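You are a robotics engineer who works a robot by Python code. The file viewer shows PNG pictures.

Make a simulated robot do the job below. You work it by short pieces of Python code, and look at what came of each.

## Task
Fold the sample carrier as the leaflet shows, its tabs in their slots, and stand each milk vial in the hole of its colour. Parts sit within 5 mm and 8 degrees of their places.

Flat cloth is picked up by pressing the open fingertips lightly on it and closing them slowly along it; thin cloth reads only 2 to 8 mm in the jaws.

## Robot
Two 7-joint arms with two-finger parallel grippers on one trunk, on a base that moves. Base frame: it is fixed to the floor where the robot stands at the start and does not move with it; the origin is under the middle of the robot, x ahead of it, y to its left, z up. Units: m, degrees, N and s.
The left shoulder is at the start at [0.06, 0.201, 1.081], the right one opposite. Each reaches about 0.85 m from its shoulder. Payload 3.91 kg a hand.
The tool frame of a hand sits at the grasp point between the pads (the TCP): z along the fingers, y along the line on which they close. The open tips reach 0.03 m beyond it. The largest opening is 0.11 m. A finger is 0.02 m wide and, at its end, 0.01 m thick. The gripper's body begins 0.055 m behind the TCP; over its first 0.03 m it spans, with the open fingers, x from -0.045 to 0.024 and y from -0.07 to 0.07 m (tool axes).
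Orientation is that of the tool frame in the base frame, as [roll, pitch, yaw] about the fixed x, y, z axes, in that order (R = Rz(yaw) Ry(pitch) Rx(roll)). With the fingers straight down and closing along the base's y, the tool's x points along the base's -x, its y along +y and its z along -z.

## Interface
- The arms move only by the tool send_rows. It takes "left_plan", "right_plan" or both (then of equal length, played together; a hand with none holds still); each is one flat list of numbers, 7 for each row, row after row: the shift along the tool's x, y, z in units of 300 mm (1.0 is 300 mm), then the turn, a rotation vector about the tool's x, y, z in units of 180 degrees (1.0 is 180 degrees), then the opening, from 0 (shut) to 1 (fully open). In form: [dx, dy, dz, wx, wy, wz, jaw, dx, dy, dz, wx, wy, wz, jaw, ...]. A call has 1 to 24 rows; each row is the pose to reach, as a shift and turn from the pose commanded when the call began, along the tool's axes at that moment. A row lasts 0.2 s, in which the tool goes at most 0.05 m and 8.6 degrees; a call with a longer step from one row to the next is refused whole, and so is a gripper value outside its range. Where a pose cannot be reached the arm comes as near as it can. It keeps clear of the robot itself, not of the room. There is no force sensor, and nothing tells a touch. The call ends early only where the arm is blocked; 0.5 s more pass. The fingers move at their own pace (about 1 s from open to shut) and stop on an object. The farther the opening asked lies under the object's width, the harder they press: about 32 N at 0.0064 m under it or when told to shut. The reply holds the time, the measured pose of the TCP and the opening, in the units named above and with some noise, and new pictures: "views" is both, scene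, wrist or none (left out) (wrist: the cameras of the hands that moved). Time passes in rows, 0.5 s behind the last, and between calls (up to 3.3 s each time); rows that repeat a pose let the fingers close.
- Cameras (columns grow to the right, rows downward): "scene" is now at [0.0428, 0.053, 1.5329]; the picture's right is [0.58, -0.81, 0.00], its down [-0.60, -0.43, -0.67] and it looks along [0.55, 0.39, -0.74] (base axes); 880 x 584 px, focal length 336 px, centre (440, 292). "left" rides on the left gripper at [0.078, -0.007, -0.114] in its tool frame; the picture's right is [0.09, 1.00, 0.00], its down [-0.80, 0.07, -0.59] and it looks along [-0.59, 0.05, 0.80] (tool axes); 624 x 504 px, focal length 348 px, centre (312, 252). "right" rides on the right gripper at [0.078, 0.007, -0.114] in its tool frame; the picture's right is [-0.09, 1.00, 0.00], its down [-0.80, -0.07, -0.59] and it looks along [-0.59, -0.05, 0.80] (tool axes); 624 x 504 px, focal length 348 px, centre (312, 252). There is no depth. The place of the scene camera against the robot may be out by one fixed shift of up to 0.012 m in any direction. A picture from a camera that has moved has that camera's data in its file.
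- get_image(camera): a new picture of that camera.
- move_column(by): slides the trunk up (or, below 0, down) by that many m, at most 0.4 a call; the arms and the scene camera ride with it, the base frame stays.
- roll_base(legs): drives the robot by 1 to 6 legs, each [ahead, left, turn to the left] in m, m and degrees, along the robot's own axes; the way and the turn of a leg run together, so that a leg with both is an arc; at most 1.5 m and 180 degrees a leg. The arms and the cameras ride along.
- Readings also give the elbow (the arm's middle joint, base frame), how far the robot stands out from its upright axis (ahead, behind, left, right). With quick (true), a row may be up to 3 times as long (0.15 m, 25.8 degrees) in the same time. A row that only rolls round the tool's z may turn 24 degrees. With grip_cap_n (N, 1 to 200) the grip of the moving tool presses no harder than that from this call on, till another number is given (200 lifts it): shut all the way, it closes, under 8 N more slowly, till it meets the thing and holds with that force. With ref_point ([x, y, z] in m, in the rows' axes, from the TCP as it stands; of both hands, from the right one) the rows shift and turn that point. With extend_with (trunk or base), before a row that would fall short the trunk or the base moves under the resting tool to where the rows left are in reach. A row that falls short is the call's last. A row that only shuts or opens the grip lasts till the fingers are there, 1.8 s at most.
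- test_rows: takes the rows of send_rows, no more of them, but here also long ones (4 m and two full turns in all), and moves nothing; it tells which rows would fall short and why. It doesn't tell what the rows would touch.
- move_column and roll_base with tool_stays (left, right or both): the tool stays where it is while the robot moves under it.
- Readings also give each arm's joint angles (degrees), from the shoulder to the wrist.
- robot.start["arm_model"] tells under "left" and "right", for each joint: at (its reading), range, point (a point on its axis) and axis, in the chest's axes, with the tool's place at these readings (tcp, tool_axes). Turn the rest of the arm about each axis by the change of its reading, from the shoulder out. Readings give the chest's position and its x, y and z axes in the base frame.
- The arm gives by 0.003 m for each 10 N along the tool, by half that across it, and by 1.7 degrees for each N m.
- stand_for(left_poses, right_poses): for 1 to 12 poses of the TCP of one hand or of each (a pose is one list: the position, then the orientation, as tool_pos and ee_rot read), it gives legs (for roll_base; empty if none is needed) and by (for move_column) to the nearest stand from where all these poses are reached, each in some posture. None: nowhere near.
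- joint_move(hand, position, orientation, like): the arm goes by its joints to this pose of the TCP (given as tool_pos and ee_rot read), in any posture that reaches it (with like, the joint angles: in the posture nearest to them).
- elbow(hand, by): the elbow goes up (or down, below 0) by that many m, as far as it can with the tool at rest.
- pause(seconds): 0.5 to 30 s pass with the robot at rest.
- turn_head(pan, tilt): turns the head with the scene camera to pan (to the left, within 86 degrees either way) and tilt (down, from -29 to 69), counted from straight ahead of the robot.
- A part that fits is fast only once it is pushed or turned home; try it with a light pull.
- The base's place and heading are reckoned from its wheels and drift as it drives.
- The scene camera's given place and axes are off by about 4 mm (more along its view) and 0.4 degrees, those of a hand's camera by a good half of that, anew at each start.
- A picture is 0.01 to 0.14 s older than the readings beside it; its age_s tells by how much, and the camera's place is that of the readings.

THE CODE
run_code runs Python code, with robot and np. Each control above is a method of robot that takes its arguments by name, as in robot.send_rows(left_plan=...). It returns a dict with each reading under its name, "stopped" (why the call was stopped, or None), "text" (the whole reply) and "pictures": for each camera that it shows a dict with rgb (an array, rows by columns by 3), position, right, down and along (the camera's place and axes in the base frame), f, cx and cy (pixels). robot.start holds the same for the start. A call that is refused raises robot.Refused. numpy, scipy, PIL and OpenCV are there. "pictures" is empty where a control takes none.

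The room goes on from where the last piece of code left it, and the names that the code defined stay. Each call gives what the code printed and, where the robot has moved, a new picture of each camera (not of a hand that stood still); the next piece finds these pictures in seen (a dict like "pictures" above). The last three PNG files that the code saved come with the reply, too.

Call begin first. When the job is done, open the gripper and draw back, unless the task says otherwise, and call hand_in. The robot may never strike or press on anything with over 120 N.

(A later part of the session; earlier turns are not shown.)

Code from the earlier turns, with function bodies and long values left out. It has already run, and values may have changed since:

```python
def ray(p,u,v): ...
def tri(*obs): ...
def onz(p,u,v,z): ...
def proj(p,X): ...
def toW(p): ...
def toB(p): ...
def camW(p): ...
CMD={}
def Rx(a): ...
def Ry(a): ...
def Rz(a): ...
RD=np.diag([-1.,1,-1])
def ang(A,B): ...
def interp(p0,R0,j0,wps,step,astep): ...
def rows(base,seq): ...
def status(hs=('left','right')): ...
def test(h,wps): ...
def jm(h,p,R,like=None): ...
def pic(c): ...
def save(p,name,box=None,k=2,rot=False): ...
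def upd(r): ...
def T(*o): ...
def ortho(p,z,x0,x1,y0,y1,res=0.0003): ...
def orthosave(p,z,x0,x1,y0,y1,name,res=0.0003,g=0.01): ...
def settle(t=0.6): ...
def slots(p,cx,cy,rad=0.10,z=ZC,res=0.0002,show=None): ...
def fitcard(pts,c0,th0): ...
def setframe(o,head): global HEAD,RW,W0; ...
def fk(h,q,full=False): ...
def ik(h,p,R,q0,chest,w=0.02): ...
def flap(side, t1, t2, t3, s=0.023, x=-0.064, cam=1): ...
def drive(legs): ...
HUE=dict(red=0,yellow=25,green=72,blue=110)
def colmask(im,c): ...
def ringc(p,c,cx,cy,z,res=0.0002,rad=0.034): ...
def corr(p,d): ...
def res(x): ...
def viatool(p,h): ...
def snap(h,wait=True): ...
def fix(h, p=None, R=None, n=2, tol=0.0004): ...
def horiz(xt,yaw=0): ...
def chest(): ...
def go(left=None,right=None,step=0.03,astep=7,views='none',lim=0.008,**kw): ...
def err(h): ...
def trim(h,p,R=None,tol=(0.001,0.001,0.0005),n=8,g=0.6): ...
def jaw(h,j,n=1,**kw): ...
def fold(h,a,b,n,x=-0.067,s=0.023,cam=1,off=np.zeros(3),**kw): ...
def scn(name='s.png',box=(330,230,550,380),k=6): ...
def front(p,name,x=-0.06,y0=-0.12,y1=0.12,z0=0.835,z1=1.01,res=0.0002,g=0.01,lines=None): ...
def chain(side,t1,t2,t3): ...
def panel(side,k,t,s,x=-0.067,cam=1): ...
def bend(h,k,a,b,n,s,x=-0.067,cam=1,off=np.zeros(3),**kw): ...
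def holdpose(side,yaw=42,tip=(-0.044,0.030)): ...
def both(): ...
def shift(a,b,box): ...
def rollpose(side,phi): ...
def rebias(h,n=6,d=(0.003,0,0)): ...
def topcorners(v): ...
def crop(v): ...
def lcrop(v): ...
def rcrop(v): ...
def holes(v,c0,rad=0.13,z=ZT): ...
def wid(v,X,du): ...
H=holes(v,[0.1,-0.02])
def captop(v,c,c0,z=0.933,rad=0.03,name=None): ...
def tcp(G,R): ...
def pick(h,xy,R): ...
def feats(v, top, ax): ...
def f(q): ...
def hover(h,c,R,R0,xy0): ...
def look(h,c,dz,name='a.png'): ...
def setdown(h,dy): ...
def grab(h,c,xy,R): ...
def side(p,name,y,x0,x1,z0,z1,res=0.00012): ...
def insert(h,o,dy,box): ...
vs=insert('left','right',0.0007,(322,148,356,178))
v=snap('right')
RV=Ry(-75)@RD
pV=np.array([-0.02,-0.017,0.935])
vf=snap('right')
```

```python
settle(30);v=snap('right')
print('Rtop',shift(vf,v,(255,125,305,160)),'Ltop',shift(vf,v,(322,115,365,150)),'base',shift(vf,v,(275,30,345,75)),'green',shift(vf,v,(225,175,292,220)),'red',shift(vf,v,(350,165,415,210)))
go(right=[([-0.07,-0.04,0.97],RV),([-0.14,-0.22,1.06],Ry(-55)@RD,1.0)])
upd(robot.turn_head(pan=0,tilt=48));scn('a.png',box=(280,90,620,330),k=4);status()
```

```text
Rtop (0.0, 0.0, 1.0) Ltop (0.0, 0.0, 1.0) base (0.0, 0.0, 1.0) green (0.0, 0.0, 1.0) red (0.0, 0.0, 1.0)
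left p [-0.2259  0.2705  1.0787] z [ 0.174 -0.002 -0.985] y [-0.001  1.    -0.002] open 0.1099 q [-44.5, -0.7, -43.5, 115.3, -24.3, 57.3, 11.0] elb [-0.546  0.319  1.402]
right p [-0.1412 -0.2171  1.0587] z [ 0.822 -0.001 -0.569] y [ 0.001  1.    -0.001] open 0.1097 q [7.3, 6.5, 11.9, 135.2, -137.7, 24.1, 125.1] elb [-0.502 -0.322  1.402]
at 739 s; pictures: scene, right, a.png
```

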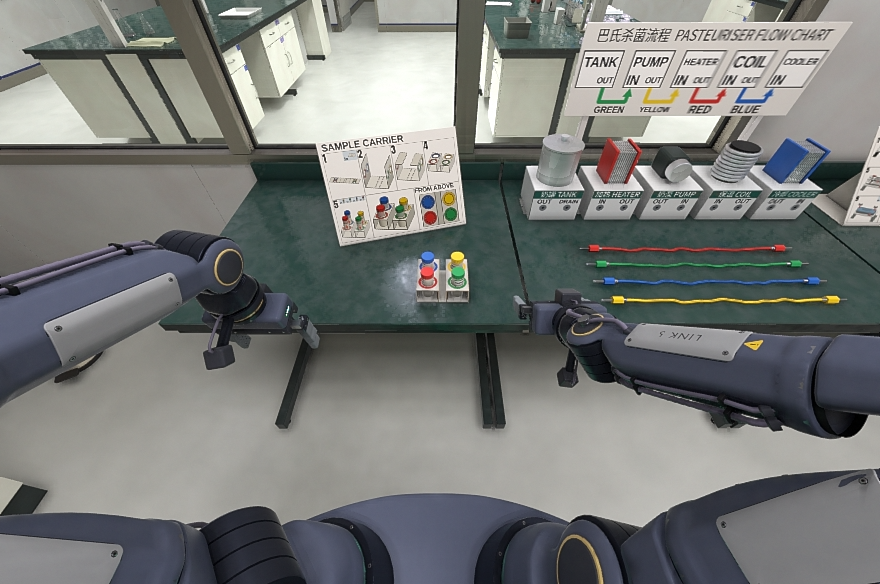

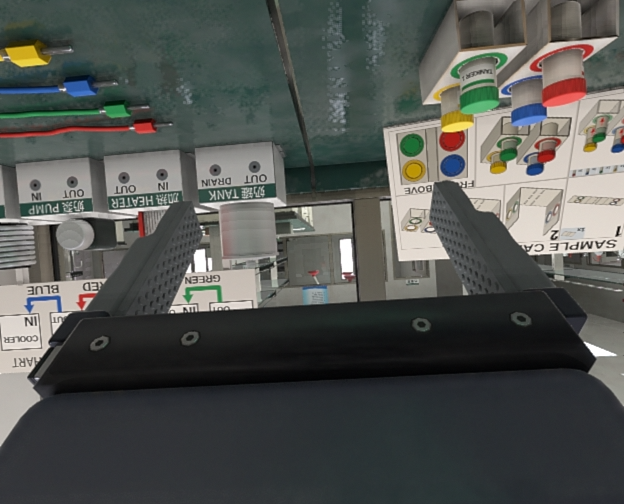

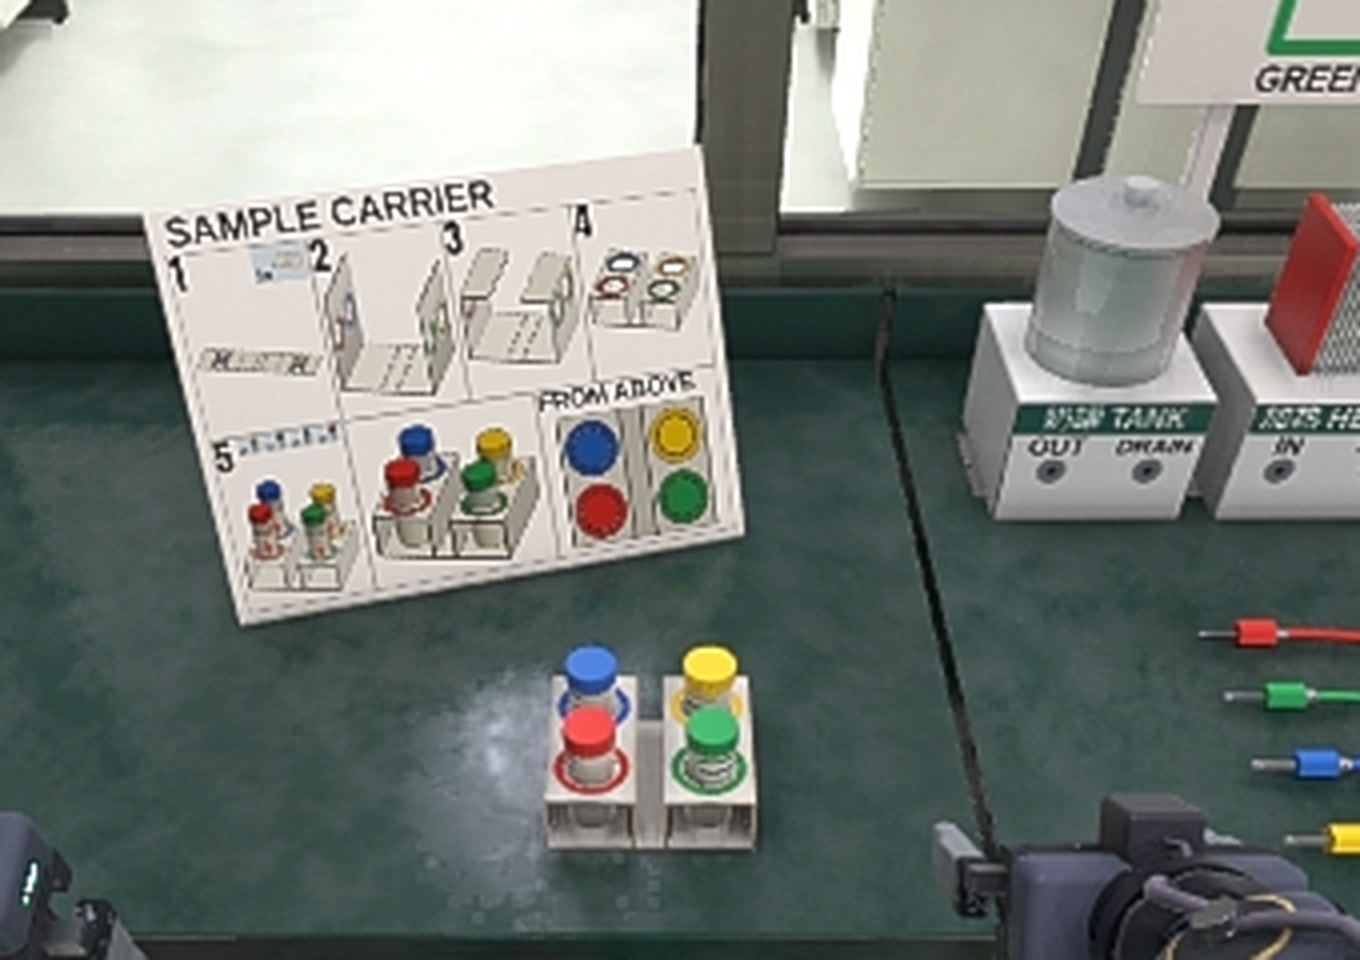

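Request:
hand_in()

```text
Handed in.
```

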